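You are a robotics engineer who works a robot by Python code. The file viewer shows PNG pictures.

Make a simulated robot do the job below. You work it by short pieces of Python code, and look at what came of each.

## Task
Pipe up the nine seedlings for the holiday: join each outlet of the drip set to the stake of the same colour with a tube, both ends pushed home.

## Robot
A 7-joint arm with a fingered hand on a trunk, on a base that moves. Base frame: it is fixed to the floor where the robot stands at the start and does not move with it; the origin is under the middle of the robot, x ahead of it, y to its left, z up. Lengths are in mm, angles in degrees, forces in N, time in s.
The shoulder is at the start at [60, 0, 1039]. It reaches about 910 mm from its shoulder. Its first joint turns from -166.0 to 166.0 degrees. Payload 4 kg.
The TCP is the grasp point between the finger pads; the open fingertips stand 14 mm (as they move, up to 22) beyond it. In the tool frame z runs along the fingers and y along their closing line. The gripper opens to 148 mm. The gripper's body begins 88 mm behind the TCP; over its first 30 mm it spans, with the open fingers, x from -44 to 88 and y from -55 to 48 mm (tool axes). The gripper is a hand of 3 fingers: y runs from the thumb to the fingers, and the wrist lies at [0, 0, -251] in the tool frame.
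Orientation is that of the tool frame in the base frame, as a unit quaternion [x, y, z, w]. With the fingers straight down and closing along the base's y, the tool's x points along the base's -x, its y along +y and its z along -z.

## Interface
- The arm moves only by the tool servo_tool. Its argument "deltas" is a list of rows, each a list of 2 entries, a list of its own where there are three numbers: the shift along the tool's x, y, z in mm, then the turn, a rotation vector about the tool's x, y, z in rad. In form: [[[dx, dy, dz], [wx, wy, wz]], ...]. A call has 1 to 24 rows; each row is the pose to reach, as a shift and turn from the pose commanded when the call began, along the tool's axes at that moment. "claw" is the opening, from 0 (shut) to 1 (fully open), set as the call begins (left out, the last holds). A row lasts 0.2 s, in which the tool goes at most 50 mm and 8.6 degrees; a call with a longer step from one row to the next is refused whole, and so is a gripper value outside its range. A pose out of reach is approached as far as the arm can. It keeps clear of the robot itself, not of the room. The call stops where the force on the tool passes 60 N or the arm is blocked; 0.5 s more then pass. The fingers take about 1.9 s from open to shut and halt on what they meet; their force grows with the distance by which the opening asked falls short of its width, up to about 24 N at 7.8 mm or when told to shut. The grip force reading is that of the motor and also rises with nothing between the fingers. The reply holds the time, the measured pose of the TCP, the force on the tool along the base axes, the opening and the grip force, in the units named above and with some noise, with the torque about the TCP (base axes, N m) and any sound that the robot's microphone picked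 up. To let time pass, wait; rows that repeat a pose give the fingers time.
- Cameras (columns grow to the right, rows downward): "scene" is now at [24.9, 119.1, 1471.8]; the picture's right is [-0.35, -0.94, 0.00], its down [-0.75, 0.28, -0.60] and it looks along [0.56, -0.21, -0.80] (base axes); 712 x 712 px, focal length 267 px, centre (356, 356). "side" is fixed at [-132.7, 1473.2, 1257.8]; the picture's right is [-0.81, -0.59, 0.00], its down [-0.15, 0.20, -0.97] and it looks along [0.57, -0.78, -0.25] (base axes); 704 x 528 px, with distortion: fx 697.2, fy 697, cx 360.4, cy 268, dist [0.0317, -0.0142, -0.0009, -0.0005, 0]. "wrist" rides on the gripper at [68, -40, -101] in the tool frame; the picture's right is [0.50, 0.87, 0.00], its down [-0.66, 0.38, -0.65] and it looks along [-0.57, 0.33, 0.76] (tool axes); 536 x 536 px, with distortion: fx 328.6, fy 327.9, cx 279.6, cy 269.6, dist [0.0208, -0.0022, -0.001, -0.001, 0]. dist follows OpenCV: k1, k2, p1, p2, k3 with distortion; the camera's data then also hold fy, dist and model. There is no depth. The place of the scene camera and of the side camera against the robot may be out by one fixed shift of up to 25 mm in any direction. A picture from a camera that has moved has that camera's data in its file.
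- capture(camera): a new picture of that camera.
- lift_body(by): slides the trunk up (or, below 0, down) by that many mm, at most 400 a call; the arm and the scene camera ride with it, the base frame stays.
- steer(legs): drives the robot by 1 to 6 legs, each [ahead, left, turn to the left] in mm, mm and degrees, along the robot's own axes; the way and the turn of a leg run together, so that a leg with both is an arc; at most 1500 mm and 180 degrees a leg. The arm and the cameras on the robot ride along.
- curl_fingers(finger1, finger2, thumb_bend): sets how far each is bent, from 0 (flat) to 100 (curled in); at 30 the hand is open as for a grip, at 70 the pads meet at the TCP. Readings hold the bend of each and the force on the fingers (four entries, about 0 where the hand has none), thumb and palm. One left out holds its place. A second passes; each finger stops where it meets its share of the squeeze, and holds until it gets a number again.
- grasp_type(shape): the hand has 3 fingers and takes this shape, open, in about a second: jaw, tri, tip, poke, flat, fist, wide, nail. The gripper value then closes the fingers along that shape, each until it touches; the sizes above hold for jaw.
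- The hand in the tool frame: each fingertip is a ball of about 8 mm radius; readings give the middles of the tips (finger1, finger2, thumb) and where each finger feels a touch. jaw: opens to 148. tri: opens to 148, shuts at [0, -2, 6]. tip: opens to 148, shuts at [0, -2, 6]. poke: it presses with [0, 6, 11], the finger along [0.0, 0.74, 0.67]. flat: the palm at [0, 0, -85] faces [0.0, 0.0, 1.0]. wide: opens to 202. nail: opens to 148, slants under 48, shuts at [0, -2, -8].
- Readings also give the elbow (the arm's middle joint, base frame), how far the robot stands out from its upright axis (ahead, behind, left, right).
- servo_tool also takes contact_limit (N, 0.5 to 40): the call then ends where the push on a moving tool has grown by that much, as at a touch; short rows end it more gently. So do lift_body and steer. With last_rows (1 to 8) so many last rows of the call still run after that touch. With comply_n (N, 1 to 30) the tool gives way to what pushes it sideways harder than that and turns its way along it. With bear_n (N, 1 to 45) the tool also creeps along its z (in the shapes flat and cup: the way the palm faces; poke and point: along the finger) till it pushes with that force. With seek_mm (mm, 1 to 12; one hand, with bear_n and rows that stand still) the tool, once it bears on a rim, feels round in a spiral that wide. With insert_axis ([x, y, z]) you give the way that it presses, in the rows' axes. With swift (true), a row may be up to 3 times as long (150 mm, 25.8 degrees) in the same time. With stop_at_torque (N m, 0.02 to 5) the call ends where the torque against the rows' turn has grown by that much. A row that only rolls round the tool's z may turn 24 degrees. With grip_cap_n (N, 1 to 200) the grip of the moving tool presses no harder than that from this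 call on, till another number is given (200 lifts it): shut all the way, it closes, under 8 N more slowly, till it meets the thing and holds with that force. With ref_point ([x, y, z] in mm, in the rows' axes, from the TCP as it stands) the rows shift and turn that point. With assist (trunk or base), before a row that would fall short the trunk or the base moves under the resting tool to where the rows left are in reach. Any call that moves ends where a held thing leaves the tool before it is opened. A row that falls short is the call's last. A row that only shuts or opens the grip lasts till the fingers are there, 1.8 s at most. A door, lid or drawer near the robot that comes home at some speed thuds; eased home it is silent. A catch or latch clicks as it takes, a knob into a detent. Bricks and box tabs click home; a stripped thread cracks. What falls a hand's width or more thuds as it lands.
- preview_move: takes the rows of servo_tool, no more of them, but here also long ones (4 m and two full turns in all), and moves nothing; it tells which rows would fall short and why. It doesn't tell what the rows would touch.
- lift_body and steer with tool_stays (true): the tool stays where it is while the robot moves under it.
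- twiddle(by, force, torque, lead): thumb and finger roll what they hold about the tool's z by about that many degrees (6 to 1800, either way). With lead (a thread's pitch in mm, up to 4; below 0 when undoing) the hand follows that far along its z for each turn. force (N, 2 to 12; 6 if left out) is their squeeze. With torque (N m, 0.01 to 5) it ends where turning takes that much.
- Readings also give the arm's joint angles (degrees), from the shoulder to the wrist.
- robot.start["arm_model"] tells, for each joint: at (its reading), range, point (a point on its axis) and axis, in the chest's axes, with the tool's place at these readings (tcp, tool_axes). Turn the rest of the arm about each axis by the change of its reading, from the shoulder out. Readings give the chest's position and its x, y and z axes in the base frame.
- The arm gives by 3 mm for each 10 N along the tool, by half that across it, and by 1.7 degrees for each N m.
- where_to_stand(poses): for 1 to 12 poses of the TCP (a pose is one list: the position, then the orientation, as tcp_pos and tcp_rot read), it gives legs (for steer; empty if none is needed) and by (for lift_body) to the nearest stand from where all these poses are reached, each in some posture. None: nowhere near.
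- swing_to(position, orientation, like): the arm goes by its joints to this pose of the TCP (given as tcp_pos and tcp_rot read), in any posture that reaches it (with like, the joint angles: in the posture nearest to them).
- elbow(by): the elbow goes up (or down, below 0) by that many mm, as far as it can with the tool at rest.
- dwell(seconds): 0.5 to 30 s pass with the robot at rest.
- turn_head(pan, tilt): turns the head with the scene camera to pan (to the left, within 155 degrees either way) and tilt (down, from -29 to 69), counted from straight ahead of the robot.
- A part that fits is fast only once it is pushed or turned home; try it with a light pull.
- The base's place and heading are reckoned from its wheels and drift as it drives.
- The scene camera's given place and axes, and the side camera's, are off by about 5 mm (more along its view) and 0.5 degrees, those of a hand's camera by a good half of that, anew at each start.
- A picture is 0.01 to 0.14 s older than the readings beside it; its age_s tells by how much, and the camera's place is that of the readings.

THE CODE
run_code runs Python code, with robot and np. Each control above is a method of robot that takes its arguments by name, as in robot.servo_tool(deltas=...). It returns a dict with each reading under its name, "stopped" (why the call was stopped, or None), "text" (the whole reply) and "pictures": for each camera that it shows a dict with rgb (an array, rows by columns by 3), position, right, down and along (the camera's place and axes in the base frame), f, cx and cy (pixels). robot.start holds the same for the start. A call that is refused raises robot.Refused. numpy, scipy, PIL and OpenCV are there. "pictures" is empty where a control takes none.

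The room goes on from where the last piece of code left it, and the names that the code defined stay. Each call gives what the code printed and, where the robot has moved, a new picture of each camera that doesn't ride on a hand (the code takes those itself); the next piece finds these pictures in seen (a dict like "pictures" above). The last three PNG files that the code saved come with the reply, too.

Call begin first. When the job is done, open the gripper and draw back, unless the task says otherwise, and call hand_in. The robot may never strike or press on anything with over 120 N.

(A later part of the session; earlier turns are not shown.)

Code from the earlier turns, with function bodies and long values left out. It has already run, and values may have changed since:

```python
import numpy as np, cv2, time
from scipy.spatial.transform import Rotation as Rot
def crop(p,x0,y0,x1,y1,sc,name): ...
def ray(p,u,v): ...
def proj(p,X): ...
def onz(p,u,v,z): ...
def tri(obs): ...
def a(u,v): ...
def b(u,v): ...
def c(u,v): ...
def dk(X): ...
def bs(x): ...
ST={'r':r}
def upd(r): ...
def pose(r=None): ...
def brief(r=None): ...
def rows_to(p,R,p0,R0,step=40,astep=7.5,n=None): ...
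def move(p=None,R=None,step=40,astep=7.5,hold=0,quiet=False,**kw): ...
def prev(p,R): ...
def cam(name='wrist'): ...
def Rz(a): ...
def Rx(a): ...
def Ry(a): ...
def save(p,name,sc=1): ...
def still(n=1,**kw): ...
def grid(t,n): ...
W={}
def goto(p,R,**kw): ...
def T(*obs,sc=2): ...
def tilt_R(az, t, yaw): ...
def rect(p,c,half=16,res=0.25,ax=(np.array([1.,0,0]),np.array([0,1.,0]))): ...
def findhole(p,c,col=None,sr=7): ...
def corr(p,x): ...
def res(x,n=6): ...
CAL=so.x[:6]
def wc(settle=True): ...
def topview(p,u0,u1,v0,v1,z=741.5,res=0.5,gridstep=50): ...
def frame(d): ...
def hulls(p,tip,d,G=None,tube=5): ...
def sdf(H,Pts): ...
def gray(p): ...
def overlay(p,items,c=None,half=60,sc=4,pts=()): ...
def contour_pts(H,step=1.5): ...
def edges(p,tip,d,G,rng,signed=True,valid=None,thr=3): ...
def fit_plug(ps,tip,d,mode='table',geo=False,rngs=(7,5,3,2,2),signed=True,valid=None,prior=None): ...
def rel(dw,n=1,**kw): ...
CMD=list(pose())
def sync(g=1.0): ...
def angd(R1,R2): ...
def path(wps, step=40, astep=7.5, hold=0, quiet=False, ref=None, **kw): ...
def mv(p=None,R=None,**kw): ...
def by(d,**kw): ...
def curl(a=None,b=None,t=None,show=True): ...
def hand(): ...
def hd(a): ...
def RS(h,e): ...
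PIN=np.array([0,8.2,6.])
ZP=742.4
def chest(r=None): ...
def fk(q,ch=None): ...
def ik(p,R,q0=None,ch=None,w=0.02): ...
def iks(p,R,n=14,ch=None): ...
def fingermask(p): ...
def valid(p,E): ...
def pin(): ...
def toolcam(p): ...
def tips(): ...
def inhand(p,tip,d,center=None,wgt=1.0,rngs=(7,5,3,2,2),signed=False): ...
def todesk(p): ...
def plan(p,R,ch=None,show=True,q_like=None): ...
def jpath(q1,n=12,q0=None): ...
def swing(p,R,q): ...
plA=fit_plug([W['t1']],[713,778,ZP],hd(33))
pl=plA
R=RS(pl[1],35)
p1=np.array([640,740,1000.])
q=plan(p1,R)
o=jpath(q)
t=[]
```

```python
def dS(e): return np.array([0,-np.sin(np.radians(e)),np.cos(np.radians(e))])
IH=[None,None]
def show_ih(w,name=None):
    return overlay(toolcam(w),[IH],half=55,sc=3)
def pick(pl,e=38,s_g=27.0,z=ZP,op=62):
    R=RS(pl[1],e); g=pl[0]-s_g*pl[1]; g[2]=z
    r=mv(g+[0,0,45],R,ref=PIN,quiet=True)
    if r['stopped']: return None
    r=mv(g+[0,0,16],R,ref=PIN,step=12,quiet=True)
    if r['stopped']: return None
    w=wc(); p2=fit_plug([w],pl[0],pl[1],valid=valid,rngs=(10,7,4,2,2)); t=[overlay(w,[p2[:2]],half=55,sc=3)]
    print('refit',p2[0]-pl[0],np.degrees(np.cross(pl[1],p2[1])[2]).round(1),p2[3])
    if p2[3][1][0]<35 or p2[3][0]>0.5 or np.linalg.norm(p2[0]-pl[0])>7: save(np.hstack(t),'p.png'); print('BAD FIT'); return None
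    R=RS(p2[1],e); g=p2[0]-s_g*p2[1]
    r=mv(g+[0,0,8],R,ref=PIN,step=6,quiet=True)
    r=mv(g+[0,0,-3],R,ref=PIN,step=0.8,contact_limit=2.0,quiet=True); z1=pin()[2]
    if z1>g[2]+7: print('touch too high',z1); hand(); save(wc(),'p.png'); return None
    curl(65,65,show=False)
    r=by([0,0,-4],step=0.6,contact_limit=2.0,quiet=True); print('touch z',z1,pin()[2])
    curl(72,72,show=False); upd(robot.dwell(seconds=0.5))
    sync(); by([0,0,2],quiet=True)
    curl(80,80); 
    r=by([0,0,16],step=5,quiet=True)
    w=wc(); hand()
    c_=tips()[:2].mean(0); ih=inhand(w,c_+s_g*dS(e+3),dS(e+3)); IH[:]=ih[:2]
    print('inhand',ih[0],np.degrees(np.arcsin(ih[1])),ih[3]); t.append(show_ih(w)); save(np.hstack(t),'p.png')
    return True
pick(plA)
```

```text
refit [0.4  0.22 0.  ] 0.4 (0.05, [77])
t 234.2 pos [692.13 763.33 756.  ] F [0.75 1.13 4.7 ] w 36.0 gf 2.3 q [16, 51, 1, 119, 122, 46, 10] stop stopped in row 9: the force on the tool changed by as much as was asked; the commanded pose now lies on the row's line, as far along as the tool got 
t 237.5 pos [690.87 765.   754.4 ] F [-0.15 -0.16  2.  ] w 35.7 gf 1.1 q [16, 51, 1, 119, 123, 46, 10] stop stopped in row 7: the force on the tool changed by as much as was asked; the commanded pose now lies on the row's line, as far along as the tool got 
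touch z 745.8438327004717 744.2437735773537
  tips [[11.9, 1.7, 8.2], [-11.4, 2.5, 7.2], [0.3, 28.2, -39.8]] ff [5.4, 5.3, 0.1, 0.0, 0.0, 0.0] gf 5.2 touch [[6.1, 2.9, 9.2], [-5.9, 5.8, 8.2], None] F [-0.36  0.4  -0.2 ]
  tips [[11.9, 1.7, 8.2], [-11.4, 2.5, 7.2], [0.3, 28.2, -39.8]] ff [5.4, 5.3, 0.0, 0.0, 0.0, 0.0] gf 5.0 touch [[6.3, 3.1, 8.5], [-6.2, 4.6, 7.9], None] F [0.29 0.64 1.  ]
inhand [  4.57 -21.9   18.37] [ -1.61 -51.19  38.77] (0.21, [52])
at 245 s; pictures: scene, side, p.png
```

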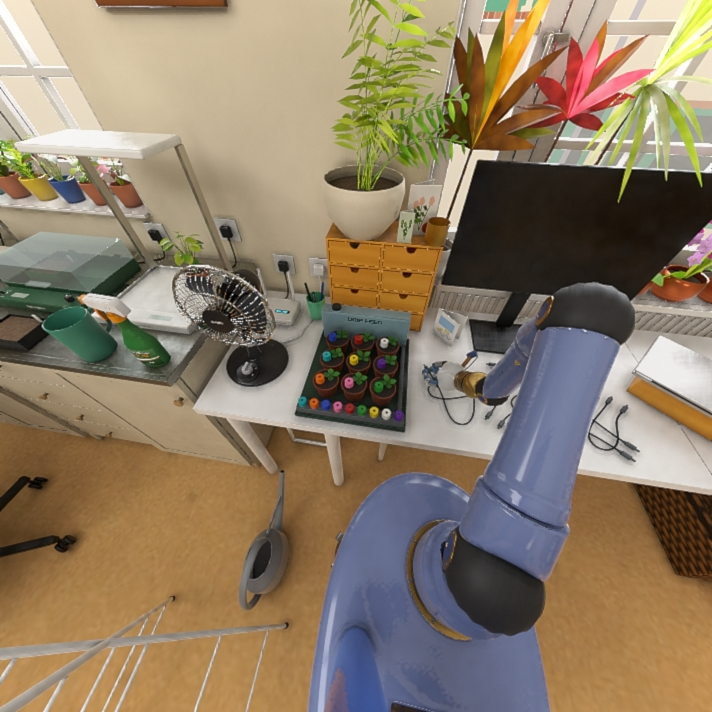

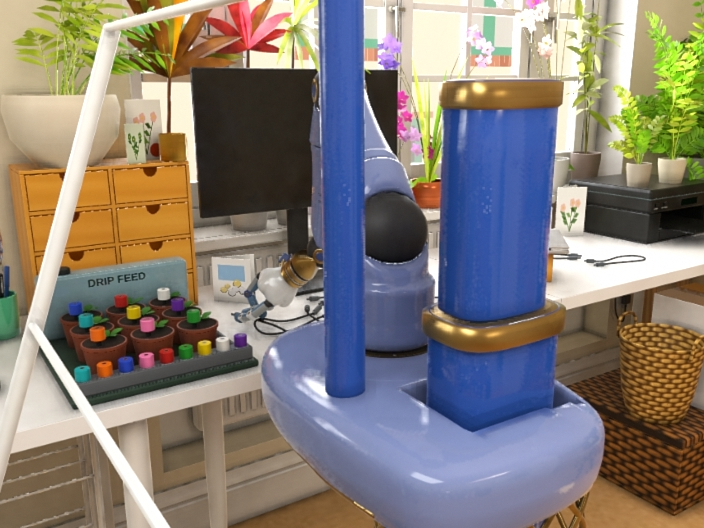

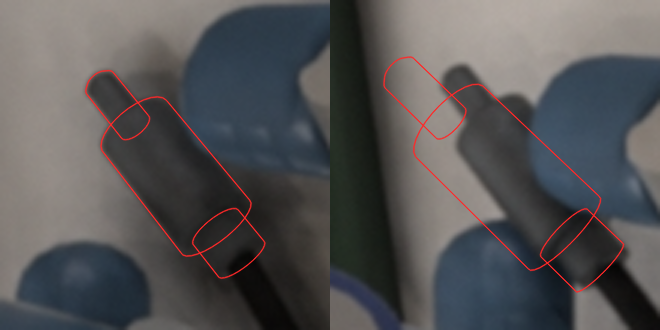

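```python
def grads(p):
    if 'gx' not in p:
        sm=cv2.GaussianBlur(p['rgb'].astype(np.float32),(0,0),1.2)
        p['gx']=cv2.Sobel(sm,cv2.CV_32F,1,0,ksize=3)/8; p['gy']=cv2.Sobel(sm,cv2.CV_32F,0,1,ksize=3)/8
        mx=sm.max(2);mn=sm.min(2)
        p['pm']=(((mx-mn)<0.2*mx+4)&(mx<105)&(mx>22)).astype(np.float32)
    return p
def score(p,tip,d):
    grads(p); q,n=contour_pts(hulls(p,tip,d),step=2.5)
    x=np.clip(q[:,0].round().astype(int),0,535);y=np.clip(q[:,1].round().astype(int),0,535)
    g=np.sqrt(((p['gx'][y,x]*n[:,:1]+p['gy'][y,x]*n[:,1:])**2).mean(1)); v=valid(p,q)
    qi=q-2.5*n; ins=p['pm'][np.clip(qi[:,1].round().astype(int),0,535),np.clip(qi[:,0].round().astype(int),0,535)]
    return float((v*(np.minimum(g,8)/8*ins-0.25)).sum()/len(q))
def inhand2(w,e0=40,s0=27,es=(-12,-6,0,6,12),prev=None):
    q=toolcam(w); q.pop('pm',None); c_=tips()[:2].mean(0); best=(-9,)
    for de in es:
        for yaw in (-5,0,5):
            d=dS(e0+de)+np.array([np.radians(yaw),0,0]); d/=np.linalg.norm(d); up=np.cross(d,[1,0,0])
            for ds in (-3,-1.5,0,1.5,3):
                for off in (-1.5,0,1.5,3):
                    t_=c_+(s0+ds)*d+off*up; sc=score(q,t_,d)
                    if sc>best[0]: best=(sc,t_,d)
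    ih=inhand(w,best[1],best[2],rngs=(3,2,2)); IH[:]=ih[:2]
    v=c_-ih[0]; sg=-(v@ih[1]); print('inhand',ih[0],'yaw,e',np.degrees(np.arcsin(ih[1][0])).round(1),np.degrees(np.arctan2(-ih[1][1],ih[1][2])).round(1),'s',sg.round(1),'off',-(v+sg*ih[1]),ih[3],'sc',round(score(q,*ih[:2]),2))
    return ih
w=wc(); t0=time.time(); ih=inhand2(w); print(time.time()-t0)
save(np.hstack([cv2.resize(w['rgb'],(440,440)),overlay(toolcam(w),[IH],half=55)]),'p.png')
```

```text
inhand [  0.69 -11.89  32.37] yaw,e 1.5 41.2 s 27.8 off [-0.28  4.3   3.78] (0.13, [73]) sc 0.41
1.9476304054260254
at 248 s; pictures: scene, side, p.png
```

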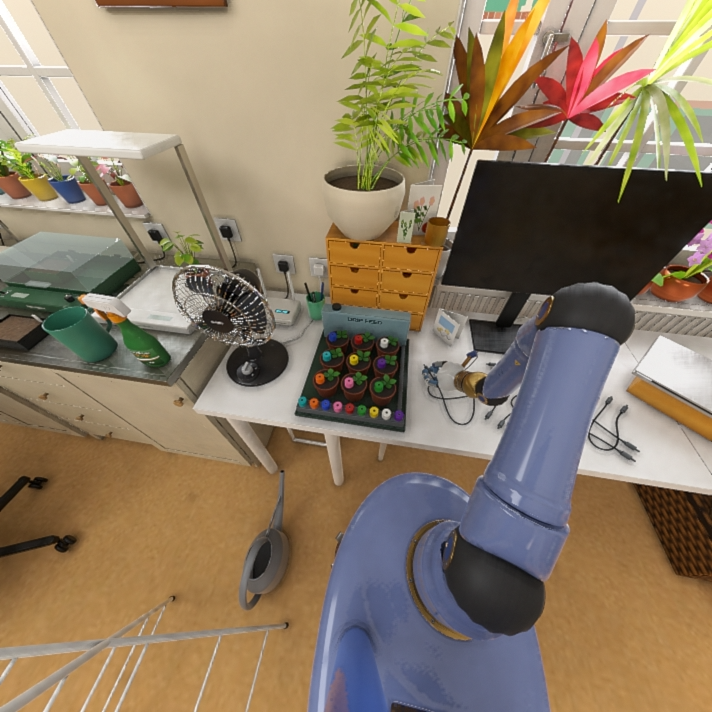

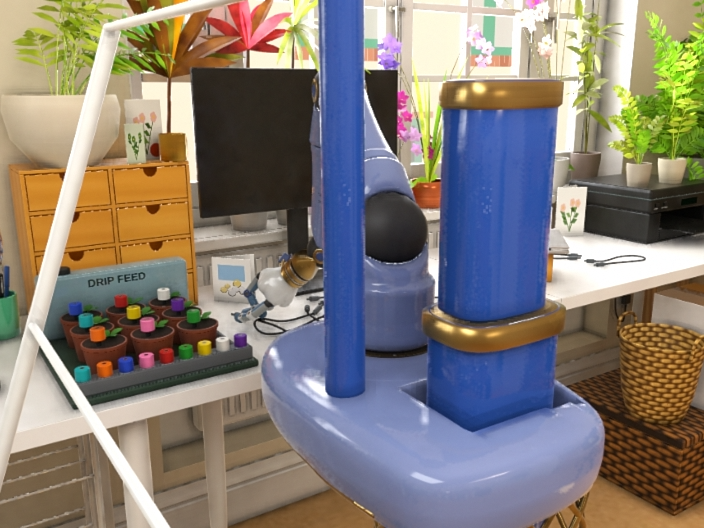

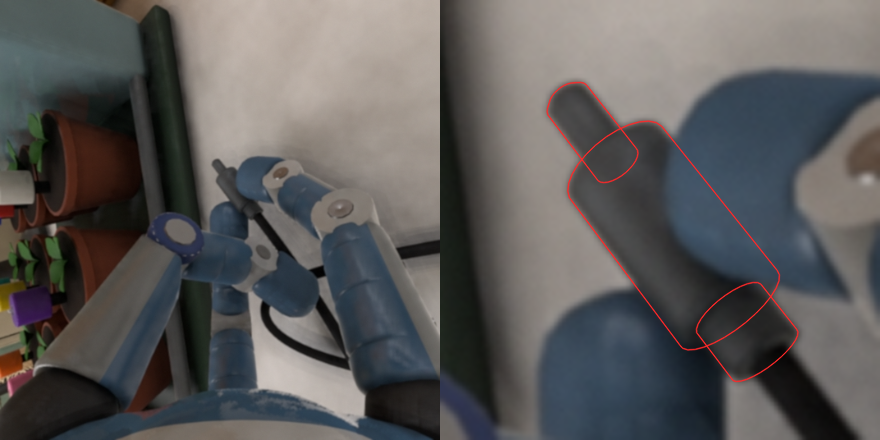

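```python
def plugw():
    p,R_=pose(); return p+R_@IH[0],R_@IH[1]
print(plugw())
r=by([0,0,-13],step=4,quiet=True)
r=by([0,0,-9],step=0.8,contact_limit=1.5); print(pin(),plugw())
curl(64,64)
r=by([0,0,-6],step=0.6,contact_limit=2.0,quiet=True); print(pin()); hand()
r=by([0,0,-2.5],step=1.3,quiet=True); upd(robot.dwell(seconds=0.5)); print(pin()); hand()
for b_ in (66,68,72,80):
    curl(b_,b_)
w1=wc(); ih=inhand2(w1); t=[show_ih(w1)]
r=by([0,0,16],step=4,quiet=True)
w=wc(); hand(); ih=inhand2(w); t.append(show_ih(w))
curl(85,85); w=wc(); hand(); ih=inhand2(w); t.append(show_ih(w))
save(np.hstack(t),'p.png')
```

```text
(array([717.88, 780.55, 760.49]), array([0.83, 0.55, 0.05]))
t 253.2 pos [691.32 764.1  751.7 ] F [-0.94 -0.35  1.3 ] w 40.6 gf 5.5 q [16, 52, 1, 119, 123, 46, 10] stop stopped in row 12: the force on the tool changed by as much as was asked; the commanded pose now lies on the row's line, as far along as the tool got 
[691.04 763.9  741.54] (array([718.62, 782.32, 741.09]), array([0.83, 0.55, 0.05]))
  tips [[13.7, 3.3, 9.0], [-12.0, 4.7, 7.7], [-0.4, 27.9, -37.8]] ff [3.6, 3.2, 0.0, 0.0, 0.0, 0.0] gf 3.1 touch [[9.1, 6.2, 14.1], [-10.7, 7.6, 10.4], None] F [-0.75 -1.13  3.8 ]
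t 256.1 pos [691.15 764.25 752.7 ] F [0.73 0.06 6.5 ] w 39.1 gf 5.9 q [16, 51, 1, 119, 123, 46, 10] stop stopped in row 3: the force on the tool changed by as much as was asked; the commanded pose now lies on the row's line, as far along as the tool got 
[690.91 764.09 742.54]
  tips [[12.3, 5.0, 9.0], [-12.1, 6.9, 7.7], [-0.4, 27.9, -37.8]] ff [5.5, 6.4, 0.0, 0.0, 0.0, 0.0] gf 5.9 touch [[7.6, 6.1, 14.4], [-8.3, 9.0, 12.6], None] F [0.73 0.06 6.5 ]
t 257.2 pos [689.51 764.07 752.6 ] F [-0.72  0.8   1.7 ] w 41.6 gf 1.4 q [16, 51, 1, 119, 123, 46, 10] stop stopped in row 2: the held thing left the tool; the commanded pose is now the measured one 
[688.36 764.29 742.74]
  tips [[12.5, 8.6, 6.0], [-13.9, 7.5, 5.9], [0.4, 27.8, -37.7]] ff [2.1, 1.6, 0.0, 0.0, 0.1, 0.1] gf 1.9 touch [[15.2, 14.5, 11.1], [-14.1, 12.7, 9.1], None] F [-0.52 -0.62  3.1 ]
  tips [[16.8, 7.0, 6.1], [-8.4, 9.6, 2.3], [-0.3, 28.3, -38.3]] ff [1.8, 3.9, 0.0, 0.1, 0.0, 0.1] gf 2.7 touch [[10.7, 9.1, 5.9], [-6.2, 12.6, 7.7], None] F [ 0.61 -0.2   3.2 ]
  tips [[10.7, 7.7, 8.3], [-10.0, 6.0, 7.2], [0.7, 27.7, -39.5]] ff [16.8, 10.1, 0.0, 0.0, 0.0, 0.0] gf 13.6 touch [[7.5, 9.8, 11.7], [-5.7, 6.9, 7.5], None] F [-1.94 -1.68  7.9 ]
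  tips [[12.3, 2.6, 5.6], [-10.6, 1.3, 7.1], [-0.4, 26.8, -42.0]] ff [5.9, 6.1, 0.1, 0.0, 0.0, 0.0] gf 6.2 touch [[5.5, 3.1, 6.8], [-6.2, 2.0, 7.8], None] F [1.23 0.14 0.2 ]
  tips [[12.1, 2.1, 5.8], [-10.5, 0.0, 4.4], [0.1, 27.8, -38.9]] ff [9.1, 9.0, 0.1, 0.1, 0.0, 0.0] gf 9.3 touch [[6.0, 3.2, 5.7], [-5.8, 1.2, 5.9], None] F [ 0.46 -0.36 -0.3 ]
inhand [ -1.15 -15.    28.25] yaw,e -1.5 41.0 s 28.0 off [-1.22  2.35  2.01] (0.08, [70]) sc 0.33
  tips [[12.1, 2.1, 5.8], [-10.5, 0.0, 4.4], [0.0, 27.8, -38.8]] ff [9.1, 9.0, 0.0, 0.0, 0.0, 0.0] gf 8.9 touch [[6.0, 3.3, 6.1], [-6.1, 1.1, 5.7], None] F [-0.04 -0.76 -0.6 ]
inhand [ -0.65 -13.75  31.68] yaw,e -1.6 41.2 s 29.8 off [-0.61  4.79  4.16] (0.06, [70]) sc 0.43
  tips [[10.4, 1.7, 5.9], [-11.1, -2.1, 4.5], [0.0, 28.0, -40.1]] ff [9.5, 9.3, 0.0, 0.1, 0.0, 0.1] gf 9.3 touch [[6.5, 2.0, 6.4], [-6.6, -0.3, 5.0], None] F [0.46 0.49 0.5 ]
  tips [[10.4, 1.7, 5.9], [-10.6, -2.1, 5.2], [0.0, 28.0, -40.1]] ff [9.2, 9.0, 0.0, 0.1, 0.0, 0.0] gf 9.0 touch [[6.4, 1.6, 5.8], [-5.1, 0.4, 5.9], None] F [-0.23  0.34 -0.8 ]
inhand [  0.06 -15.05  30.74] yaw,e 0.7 43.4 s 28.5 off [-0.21  4.72  4.46] (0.12, [74]) sc 0.44
at 271 s; pictures: scene, side, p.png
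```

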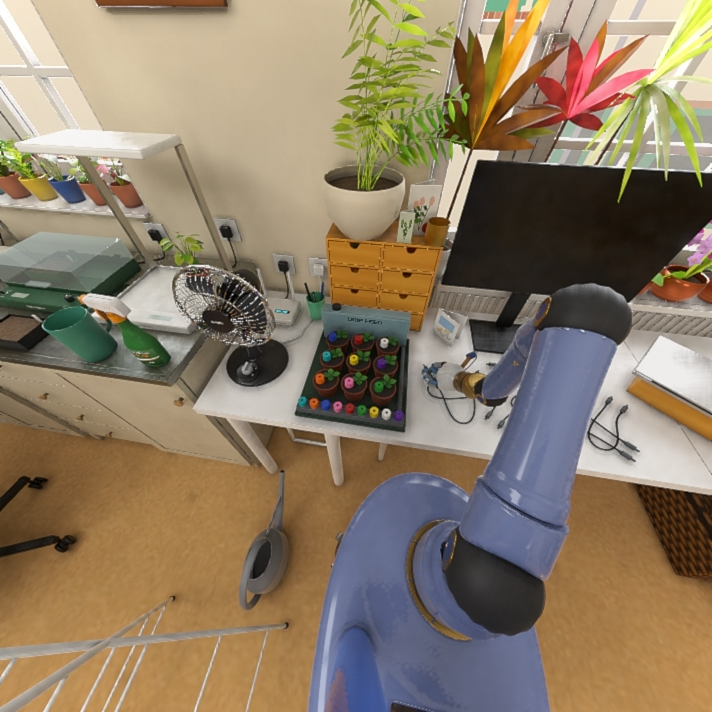

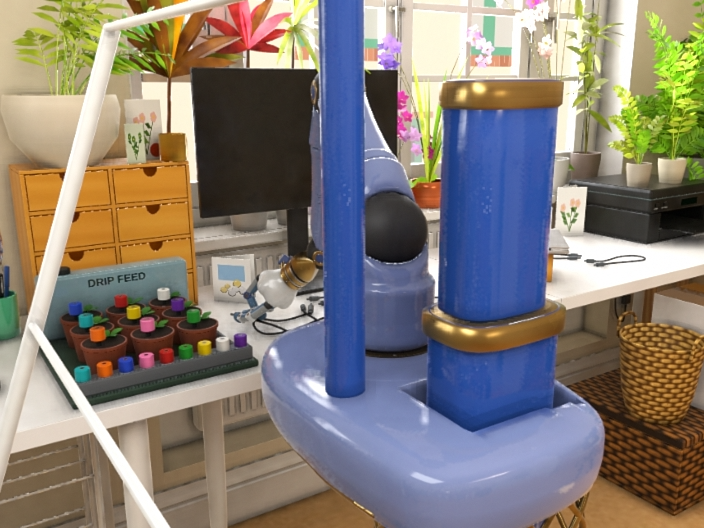

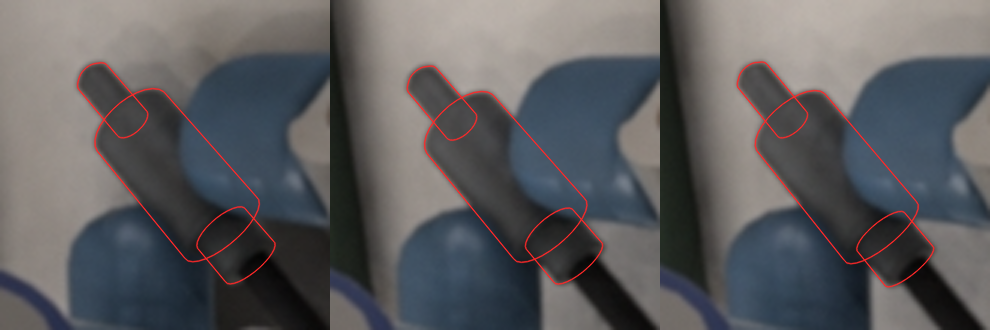

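```python
rows=[];c0=CMD[0].copy()
for d in [(0,0,3),(0,0,3),(1,0,0),(1,0,0),(-1,0,0),(-1,0,0),(0,1,0),(0,1,0),(0,-1,0),(0,-1,0),(0,0,1),(0,0,1)]:
    rel(d); CMD[0]=CMD[0]+d; upd(robot.dwell(seconds=0.5)); p=cam(); q=toolcam(p); rows.append((CMD[0]-c0,pose()[0]-CMD[0],p['position']-CMD[0],q['position'],q['right'],q['down'],q['along'],p))
for x in rows: print(x[0],x[1],x[2]-rows[0][2],x[3])
print(np.std([x[1] for x in rows],0),np.std([x[2] for x in rows],0))
print([np.mean([x[k] for x in rows],0).round(4).tolist() for k in (3,4,5,6)],np.std([x[6] for x in rows],0)*57)
# true motion from the image: track the tray/pots by phase correlation
g0=rows[1][7]['rgb'][40:250,0:170].mean(2)
for x in rows[1:]:
    sh=cv2.phaseCorrelate(g0,x[7]['rgb'][40:250,0:170].mean(2))[0]
    X=np.array([730,870,800.]); print(np.round(sh,2),proj(x[7],X)-proj(rows[1][7],X), proj(dict(rows[1][7],position=rows[1][7]['position']+x[0]-rows[1][0]),X)-proj(rows[1][7],X))
```

```text
[0. 0. 3.] [ 1.47  1.06 -1.05] [0. 0. 0.] [  69.93  -39.05 -101.97]
[0. 0. 6.] [ 0.9   1.16 -0.95] [ 0.73 -1.97 -0.2 ] [  72.38  -38.74 -101.88]
[1. 0. 6.] [ 2.19 -0.12 -0.55] [ 0.15 -0.21 -0.1 ] [  68.81  -38.62 -101.53]
[2. 0. 6.] [ 0.95 -1.49 -0.25] [-0.95 -1.1   0.5 ] [  68.5   -39.1  -101.41]
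[1. 0. 6.] [ 1.05 -1.08  0.45] [-1.49 -0.4   0.3 ] [  67.89  -38.17 -101.13]
[0. 0. 6.] [ 2.05 -1.08  0.45] [-0.49 -0.4   0.3 ] [  67.89  -38.17 -101.13]
[0. 1. 6.] [ 2.09 -0.46 -0.65] [ 0.78 -1.67 -0.2 ] [  70.15  -38.6  -101.56]
[0. 2. 6.] [ 1.75  0.33 -1.85] [-1.   0.4 -0.2] [  68.27  -39.27 -102.65]
[0. 1. 6.] [ 1.79 -0.79 -0.85] [-0.81 -0.55 -0.4 ] [  68.23  -38.46 -101.74]
[0. 0. 6.] [ 1.39 -0.15 -1.75] [ 0.26 -0.12 -1.  ] [  69.23  -39.36 -101.07]
[0. 0. 7.] [ 2.11 -0.95 -1.35] [ 0.51 -1.09 -0.7 ] [  69.11  -38.99 -101.39]
[0. 0. 8.] [ 2.13 -0.41 -1.45] [ 0.16 -1.86  0.  ] [  69.97  -38.97 -102.71]
[0.47 0.8  0.73] [0.72 0.75 0.41]
[[69.1974, -38.7922, -101.6797], [0.5002, 0.8659, 0.0004], [-0.6553, 0.3789, -0.6535], [-0.566, 0.3266, 0.757]] [0.04 0.03 0.04]
[0. 0.] [0. 0.] [0. 0.]
[0.27 0.73] [ 1.13 -0.17] [0.28 1.78]
[0.69 0.57] [ 1.82 -0.16] [0.56 3.56]
[0.95 0.46] [ 1.73 -3.5 ] [0.28 1.78]
[0.98 0.47] [ 1.73 -3.5 ] [0. 0.]
[1.   0.24] [ 0.52 -0.98] [ 0.61 -0.39]
[ 1.04 -0.48] [ 2.65 -5.22] [ 1.22 -0.79]
[-0.03 -0.63] [ 0.67 -4.17] [ 0.61 -0.39]
[-0.71 -0.09] [-0.36 -1.5 ] [0. 0.]
[0.51 0.04] [ 1.76 -0.07] [1.97 0.03]
[ 0.21 -0.1 ] [ 4.34 -1.34] [3.92 0.06]
at 293 s; pictures: scene, side
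```

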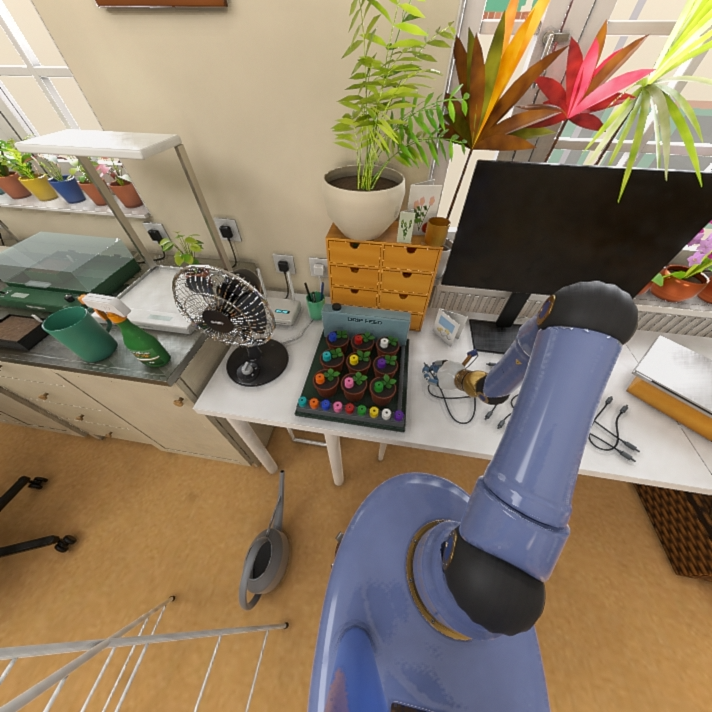

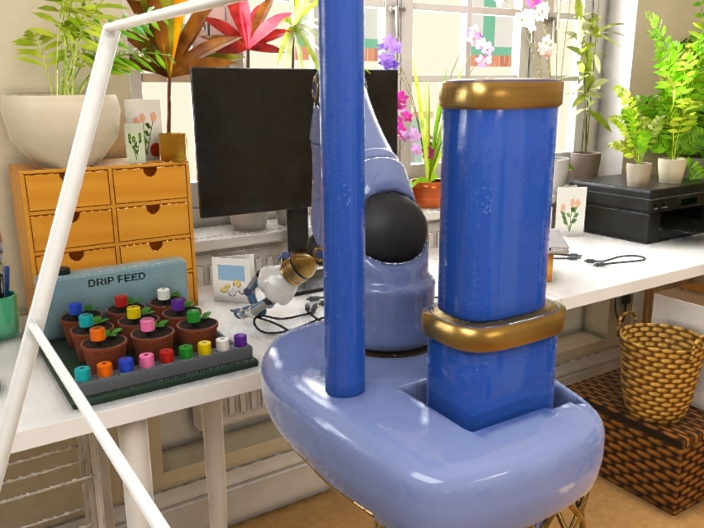

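```python
TC0=dict(position=np.array([68.4,-39.5,-101.]),right=np.array([0.5,0.866,0.]),down=np.array([-0.6553,0.3783,-0.6538]),along=np.array([-0.5662,0.3269,0.7567]))
al=[toolcam(cam())['position']]+[(W[k]['position']-W[k]['tcp'][0])@W[k]['tcp'][1] for k in ['p0','p1','p2']+['s%d'%i for i in range(10)]]
print(np.mean(al,0),np.std(al,0))
def toolcam(p):
    q={k:v for k,v in p.items() if k in('rgb','f','fy','cx','cy','dist')}; q.update(TC0); return corr(q,CAL)
def place(p,pt,Rt):
    q=toolcam(p); q['position']=pt+Rt@q['position']
    for k in('right','down','along'): q[k]=Rt@q[k]
    q['tcp']=(pt,Rt); return q
def wc(settle=True):
    if settle: upd(robot.dwell(seconds=0.5))
    p=cam('wrist'); pt,Rt=p['tcp']
    Rc=np.stack([p['right'],p['down'],p['along']],1)@np.stack([TC0['right'],TC0['down'],TC0['along']],1).T
    Rt=Rot.from_matrix(Rc).as_matrix()
    p2=p['position']-Rt@TC0['position']; pm=(pt+p2)/2
    if np.linalg.norm(ST['r']['contact_force'])<2.5 and np.linalg.norm(pm-CMD[0])<3:
        CMD[0]=CMD[0]+0.25*(pm-CMD[0]); pm=(pm+CMD[0])/2
    return place(p,pm,Rt)
w=wc(); ih=inhand2(w)
r=by([-20,-30,120],step=15); hand()
w=wc(); ih=inhand2(w)
d=cam('side'); save(np.hstack([cv2.resize(d['rgb'][200:360,200:360],(536,536),interpolation=cv2.INTER_CUBIC),w['rgb']]),'p.png')
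```

```text
[  68.29  -40.31 -101.31] [0.88 0.74 0.76]
inhand [ -0.81 -16.21  30.06] yaw,e 1.0 43.7 s 28.8 off [-1.22  3.86  3.71] (0.14, [76]) sc 0.42
t 296.0 pos [669.08 732.36 894.7 ] F [-0.28 -0.96 -0.9 ] w 38.7 gf 8.9 q [21, 27, 0, 126, 100, 42, 34] stop None 
  tips [[10.4, 1.7, 5.9], [-10.6, -2.1, 5.2], [0.2, 26.9, -40.6]] ff [8.3, 8.5, 0.1, 0.0, 0.0, 0.0] gf 8.9 touch [[5.8, 2.6, 6.6], [-6.7, -0.1, 6.9], None] F [-0.28 -0.96 -0.9 ]
inhand [  1.7  -17.97  25.71] yaw,e 0.9 43.8 s 26.9 off [1.37 0.82 0.76] (0.22, [82]) sc 0.31
at 297 s; pictures: scene, side, p.png
```

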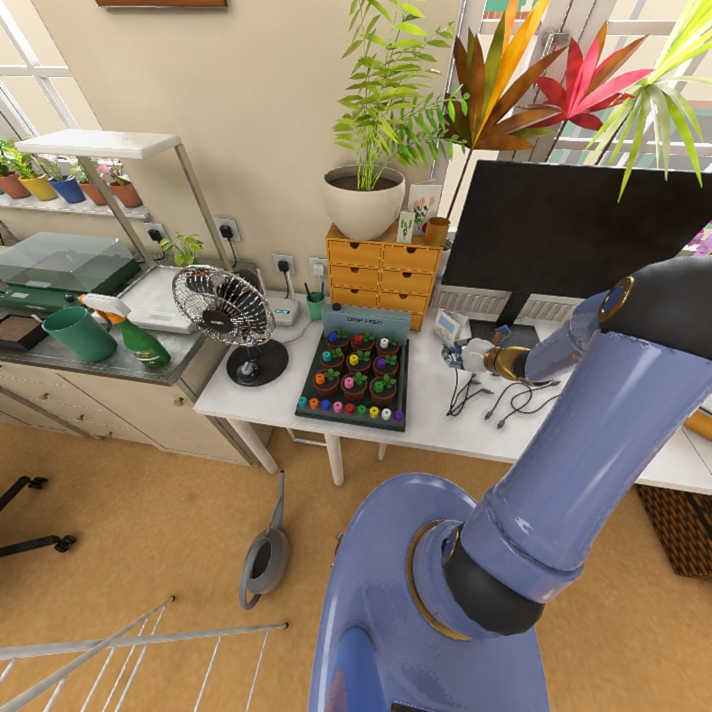

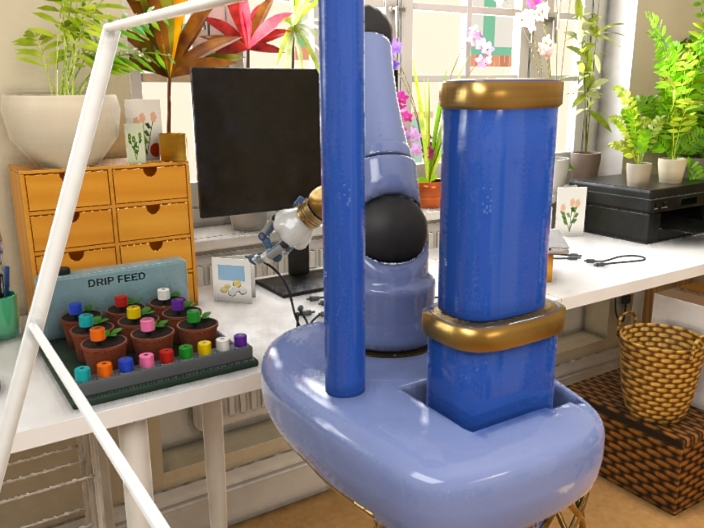

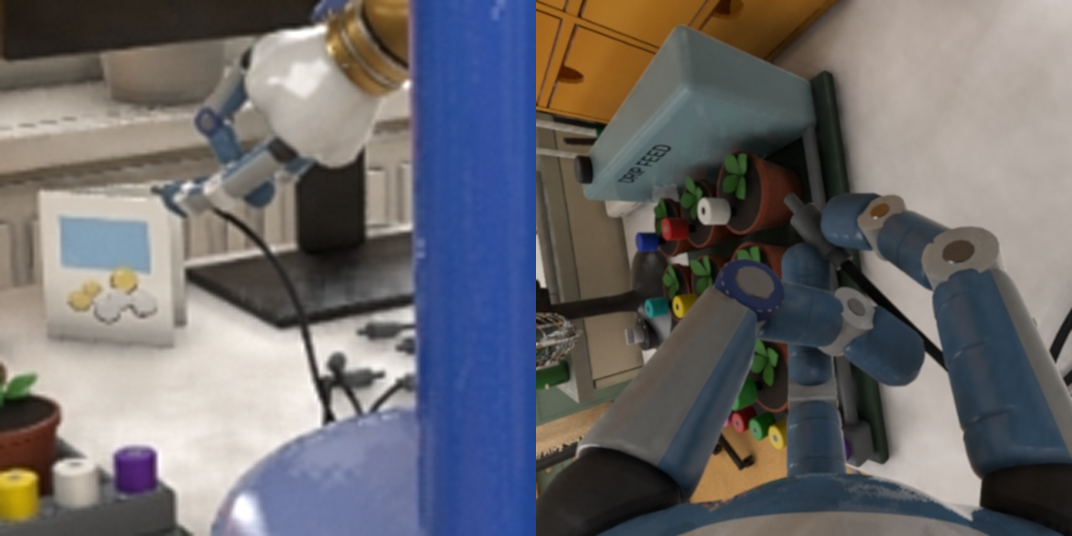

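```python
def sc_(name='scene'): return cam(name)
S1=sc_(); crop(S1,410,330,570,450,6,'a.png')
```

```text
at 297 s; pictures: a.png
```

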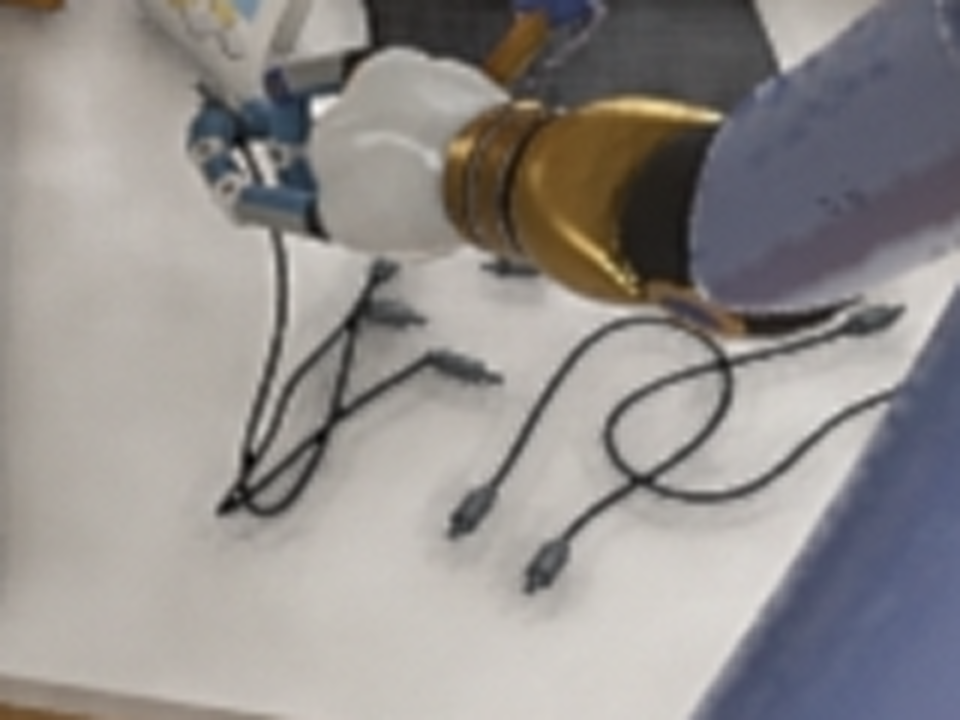

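```python
def lift(b_,stay=True):
    r=upd(robot.lift_body(by=b_,tool_stays=stay)) if stay else upd(robot.lift_body(by=b_))
    sync(); brief(); return r
lift(-150)
r=upd(robot.turn_head(pan=-10,tilt=50))
t=[]
def snap(X,half=70,sc=4,name='scene'):
    p=cam(name); c_=proj(p,X); H_,W_=p['rgb'].shape[:2]
    x0=int(np.clip(c_[0]-half,0,W_-2*half));y0=int(np.clip(c_[1]-half,0,H_-2*half))
    return cv2.resize(p['rgb'][y0:y0+2*half,x0:x0+2*half],None,fx=sc,fy=sc,interpolation=cv2.INTER_CUBIC)
t+=[snap([600,660,790]),snap([600,660,800],name='side')]
r=by([0,0,70],step=12); upd(robot.dwell(seconds=1)); hand()
t+=[snap([600,660,790]),snap([600,660,800],name='side')]
save(grid(t,2),'a.png')
```

```text
t 299.7 pos [669.71 732.69 895.5 ] F [0.04 0.76 0.3 ] w 38.8 gf 8.0 q [19, 8, -2, 119, 72, 44, 72] stop None 
t 303.6 pos [668.98 733.49 964.1 ] F [ 0.14 -0.37 -0.8 ] w 38.8 gf 7.4 q [18, 3, -3, 112, 61, 49, 88] stop None 
  tips [[10.4, 1.7, 5.9], [-10.3, -1.6, 4.0], [0.0, 27.0, -40.3]] ff [7.1, 7.3, 0.0, 0.1, 0.0, 0.0] gf 7.3 touch [[5.7, 2.4, 7.0], [-5.0, 0.0, 6.5], None] F [-0.68  0.39 -0.7 ]
at 307 s; pictures: scene, side, a.png
```

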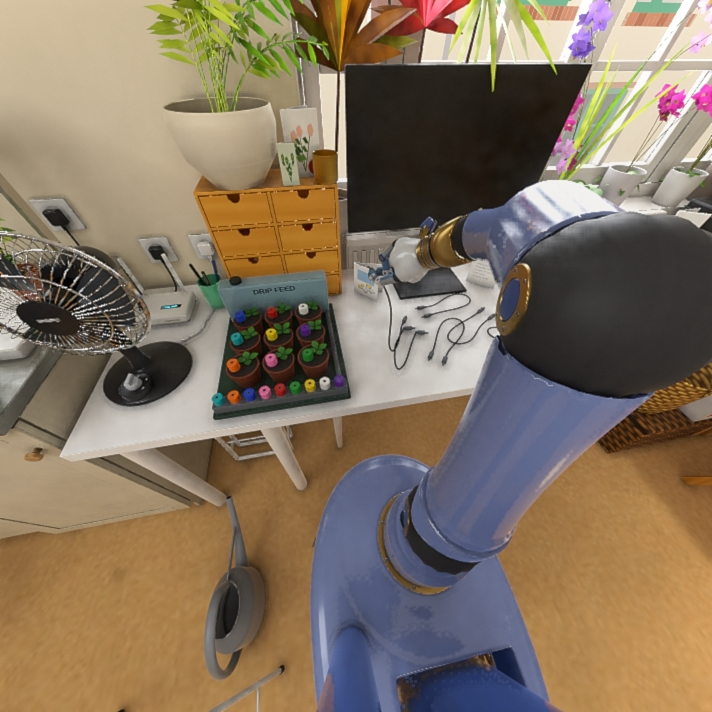

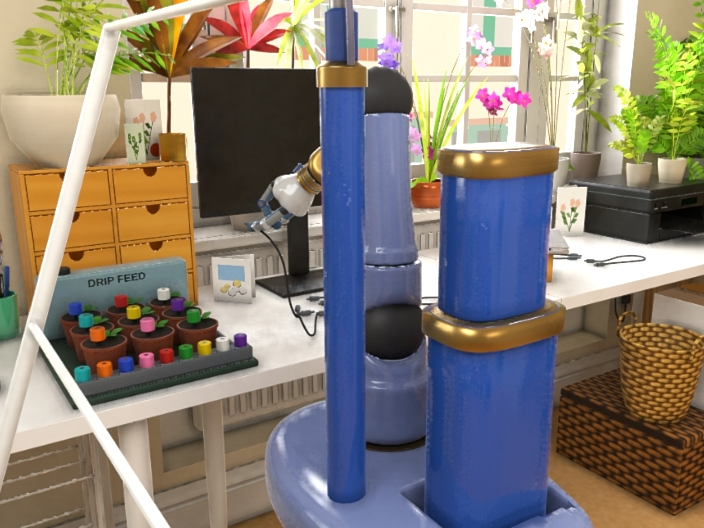

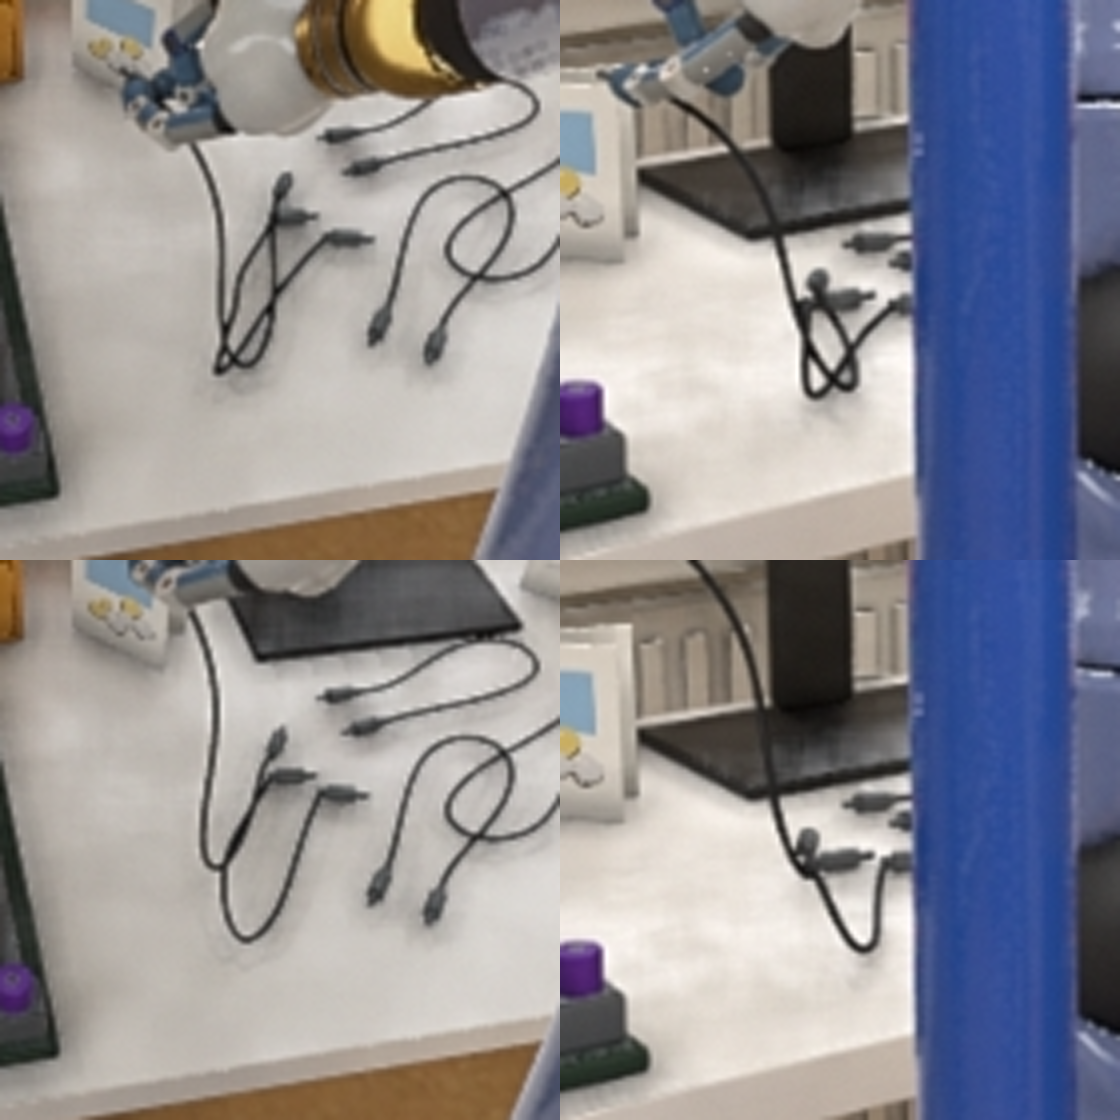

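```python
t=[]
w=wc(); t0_=show_ih(w); hand()
r=by([-30,50,50],step=12); upd(robot.dwell(seconds=0.5)); hand()
t+=[snap([600,680,790]),snap([600,680,800],name='side')]
r=by([-10,40,50],step=12); upd(robot.dwell(seconds=0.5)); hand()
t+=[snap([600,700,820]),snap([600,700,830],name='side')]
w=wc(); save(np.hstack([t0_,show_ih(w)]),'b.png')
save(grid(t,2),'a.png')
```

```text
tips [[10.0, 0.7, 4.6], [-10.3, -1.6, 4.0], [-0.1, 27.7, -40.5]] ff [8.0, 7.6, 0.0, 0.0, 0.0, 0.0] gf 7.7 touch [[6.2, 3.4, 11.6], [-5.4, 1.7, 13.1], None] F [ 0.36 -0.4   0.1 ]
t 311.3 pos [ 637.84  784.54 1014.1 ] F [ 0.54 -0.01  0.1 ] w 37.9 gf 8.0 q [15, -6, 1, 114, 54, 48, 102] stop None 
  tips [[10.0, 0.7, 4.6], [-10.3, -1.6, 4.0], [0.4, 27.1, -39.8]] ff [8.0, 7.7, 0.0, 0.1, 0.0, 0.0] gf 8.1 touch [[6.1, 3.3, 11.7], [-6.4, 1.3, 12.7], None] F [-0.29  0.21 -0.9 ]
t 315.4 pos [ 629.09  822.68 1063.6 ] F [ 0.23 -0.34 -0.8 ] w 38.0 gf 7.2 q [14, -10, 5, 108, 47, 50, 115] stop None 
  tips [[9.7, 1.8, 5.6], [-10.3, -1.6, 4.0], [0.2, 26.9, -39.8]] ff [8.3, 7.8, 0.0, 0.0, 0.0, 0.0] gf 8.2 touch [[5.6, 2.9, 12.0], [-5.5, -0.3, 13.6], None] F [-0.42  0.27 -0.6 ]
at 319 s; pictures: scene, side, b.png, a.png
```

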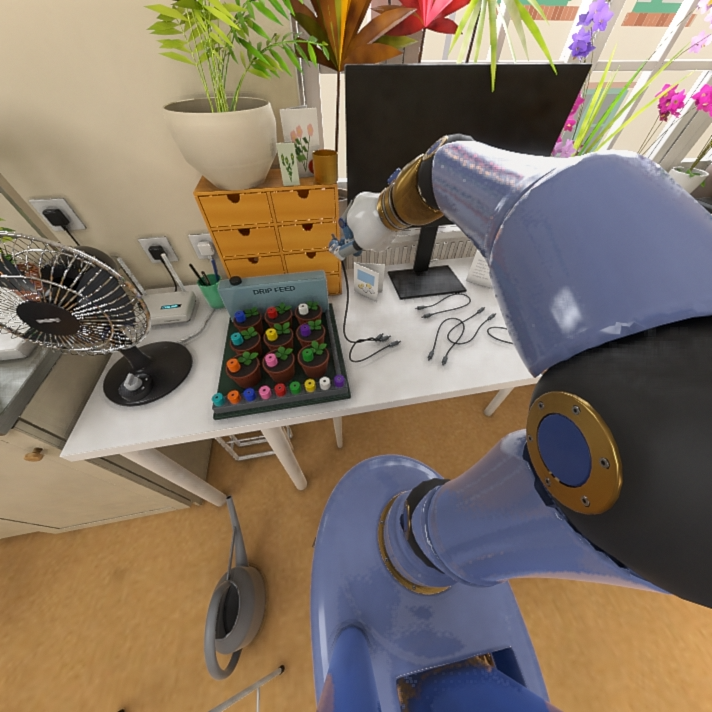

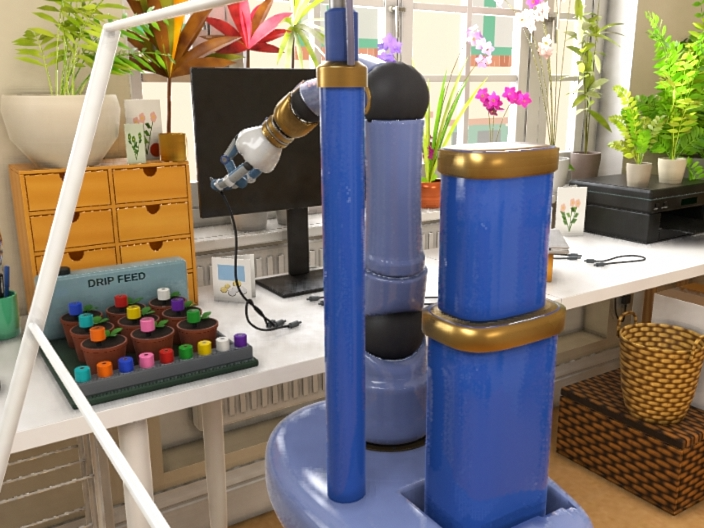

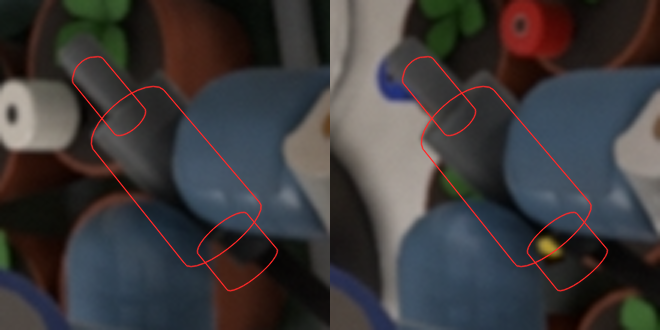

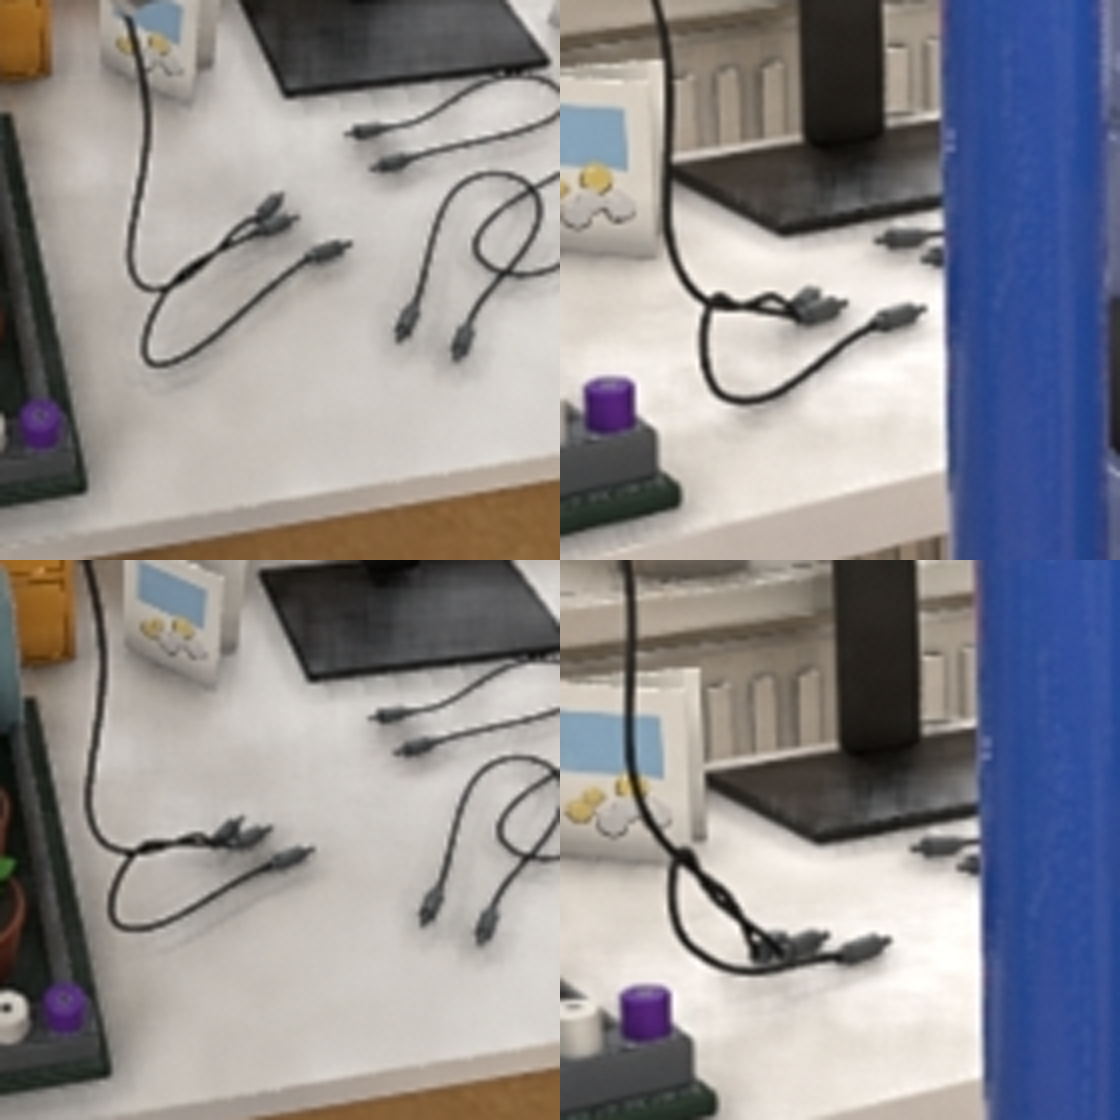

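```python
w=wc(settle=False); W['piv']=w
R=CMD[1]
r=path([([660,790,900],R),([715,775,800],R)],step=25); hand()
w=wc(); 
ih=inhand2(w,e0=80,s0=24,es=(-20,-10,0,10,20))
save(np.hstack([w['rgb'],overlay(toolcam(w),[IH],half=67)]),'a.png')
```

```text
t 321.6 pos [715.62 773.35 798.5 ] F [-0.76  0.04 -0.1 ] w 36.8 gf 7.7 q [15, 24, 2, 118, 92, 35, 52] stop None 
  tips [[9.0, 3.4, 5.0], [-8.2, -1.9, 3.9], [0.0, 28.3, -39.4]] ff [7.9, 7.5, 0.1, 0.0, 0.1, 0.1] gf 7.7 touch [[4.3, 4.0, 11.8], [-6.2, -0.7, 13.2], None] F [-0.76  0.04 -0.1 ]
inhand [ -1.12 -26.01   3.74] yaw,e -3.8 95.8 s 26.7 off [ 0.23 -0.22  1.99] (0.29, [35]) sc 0.06
at 322 s; pictures: scene, side, a.png
```

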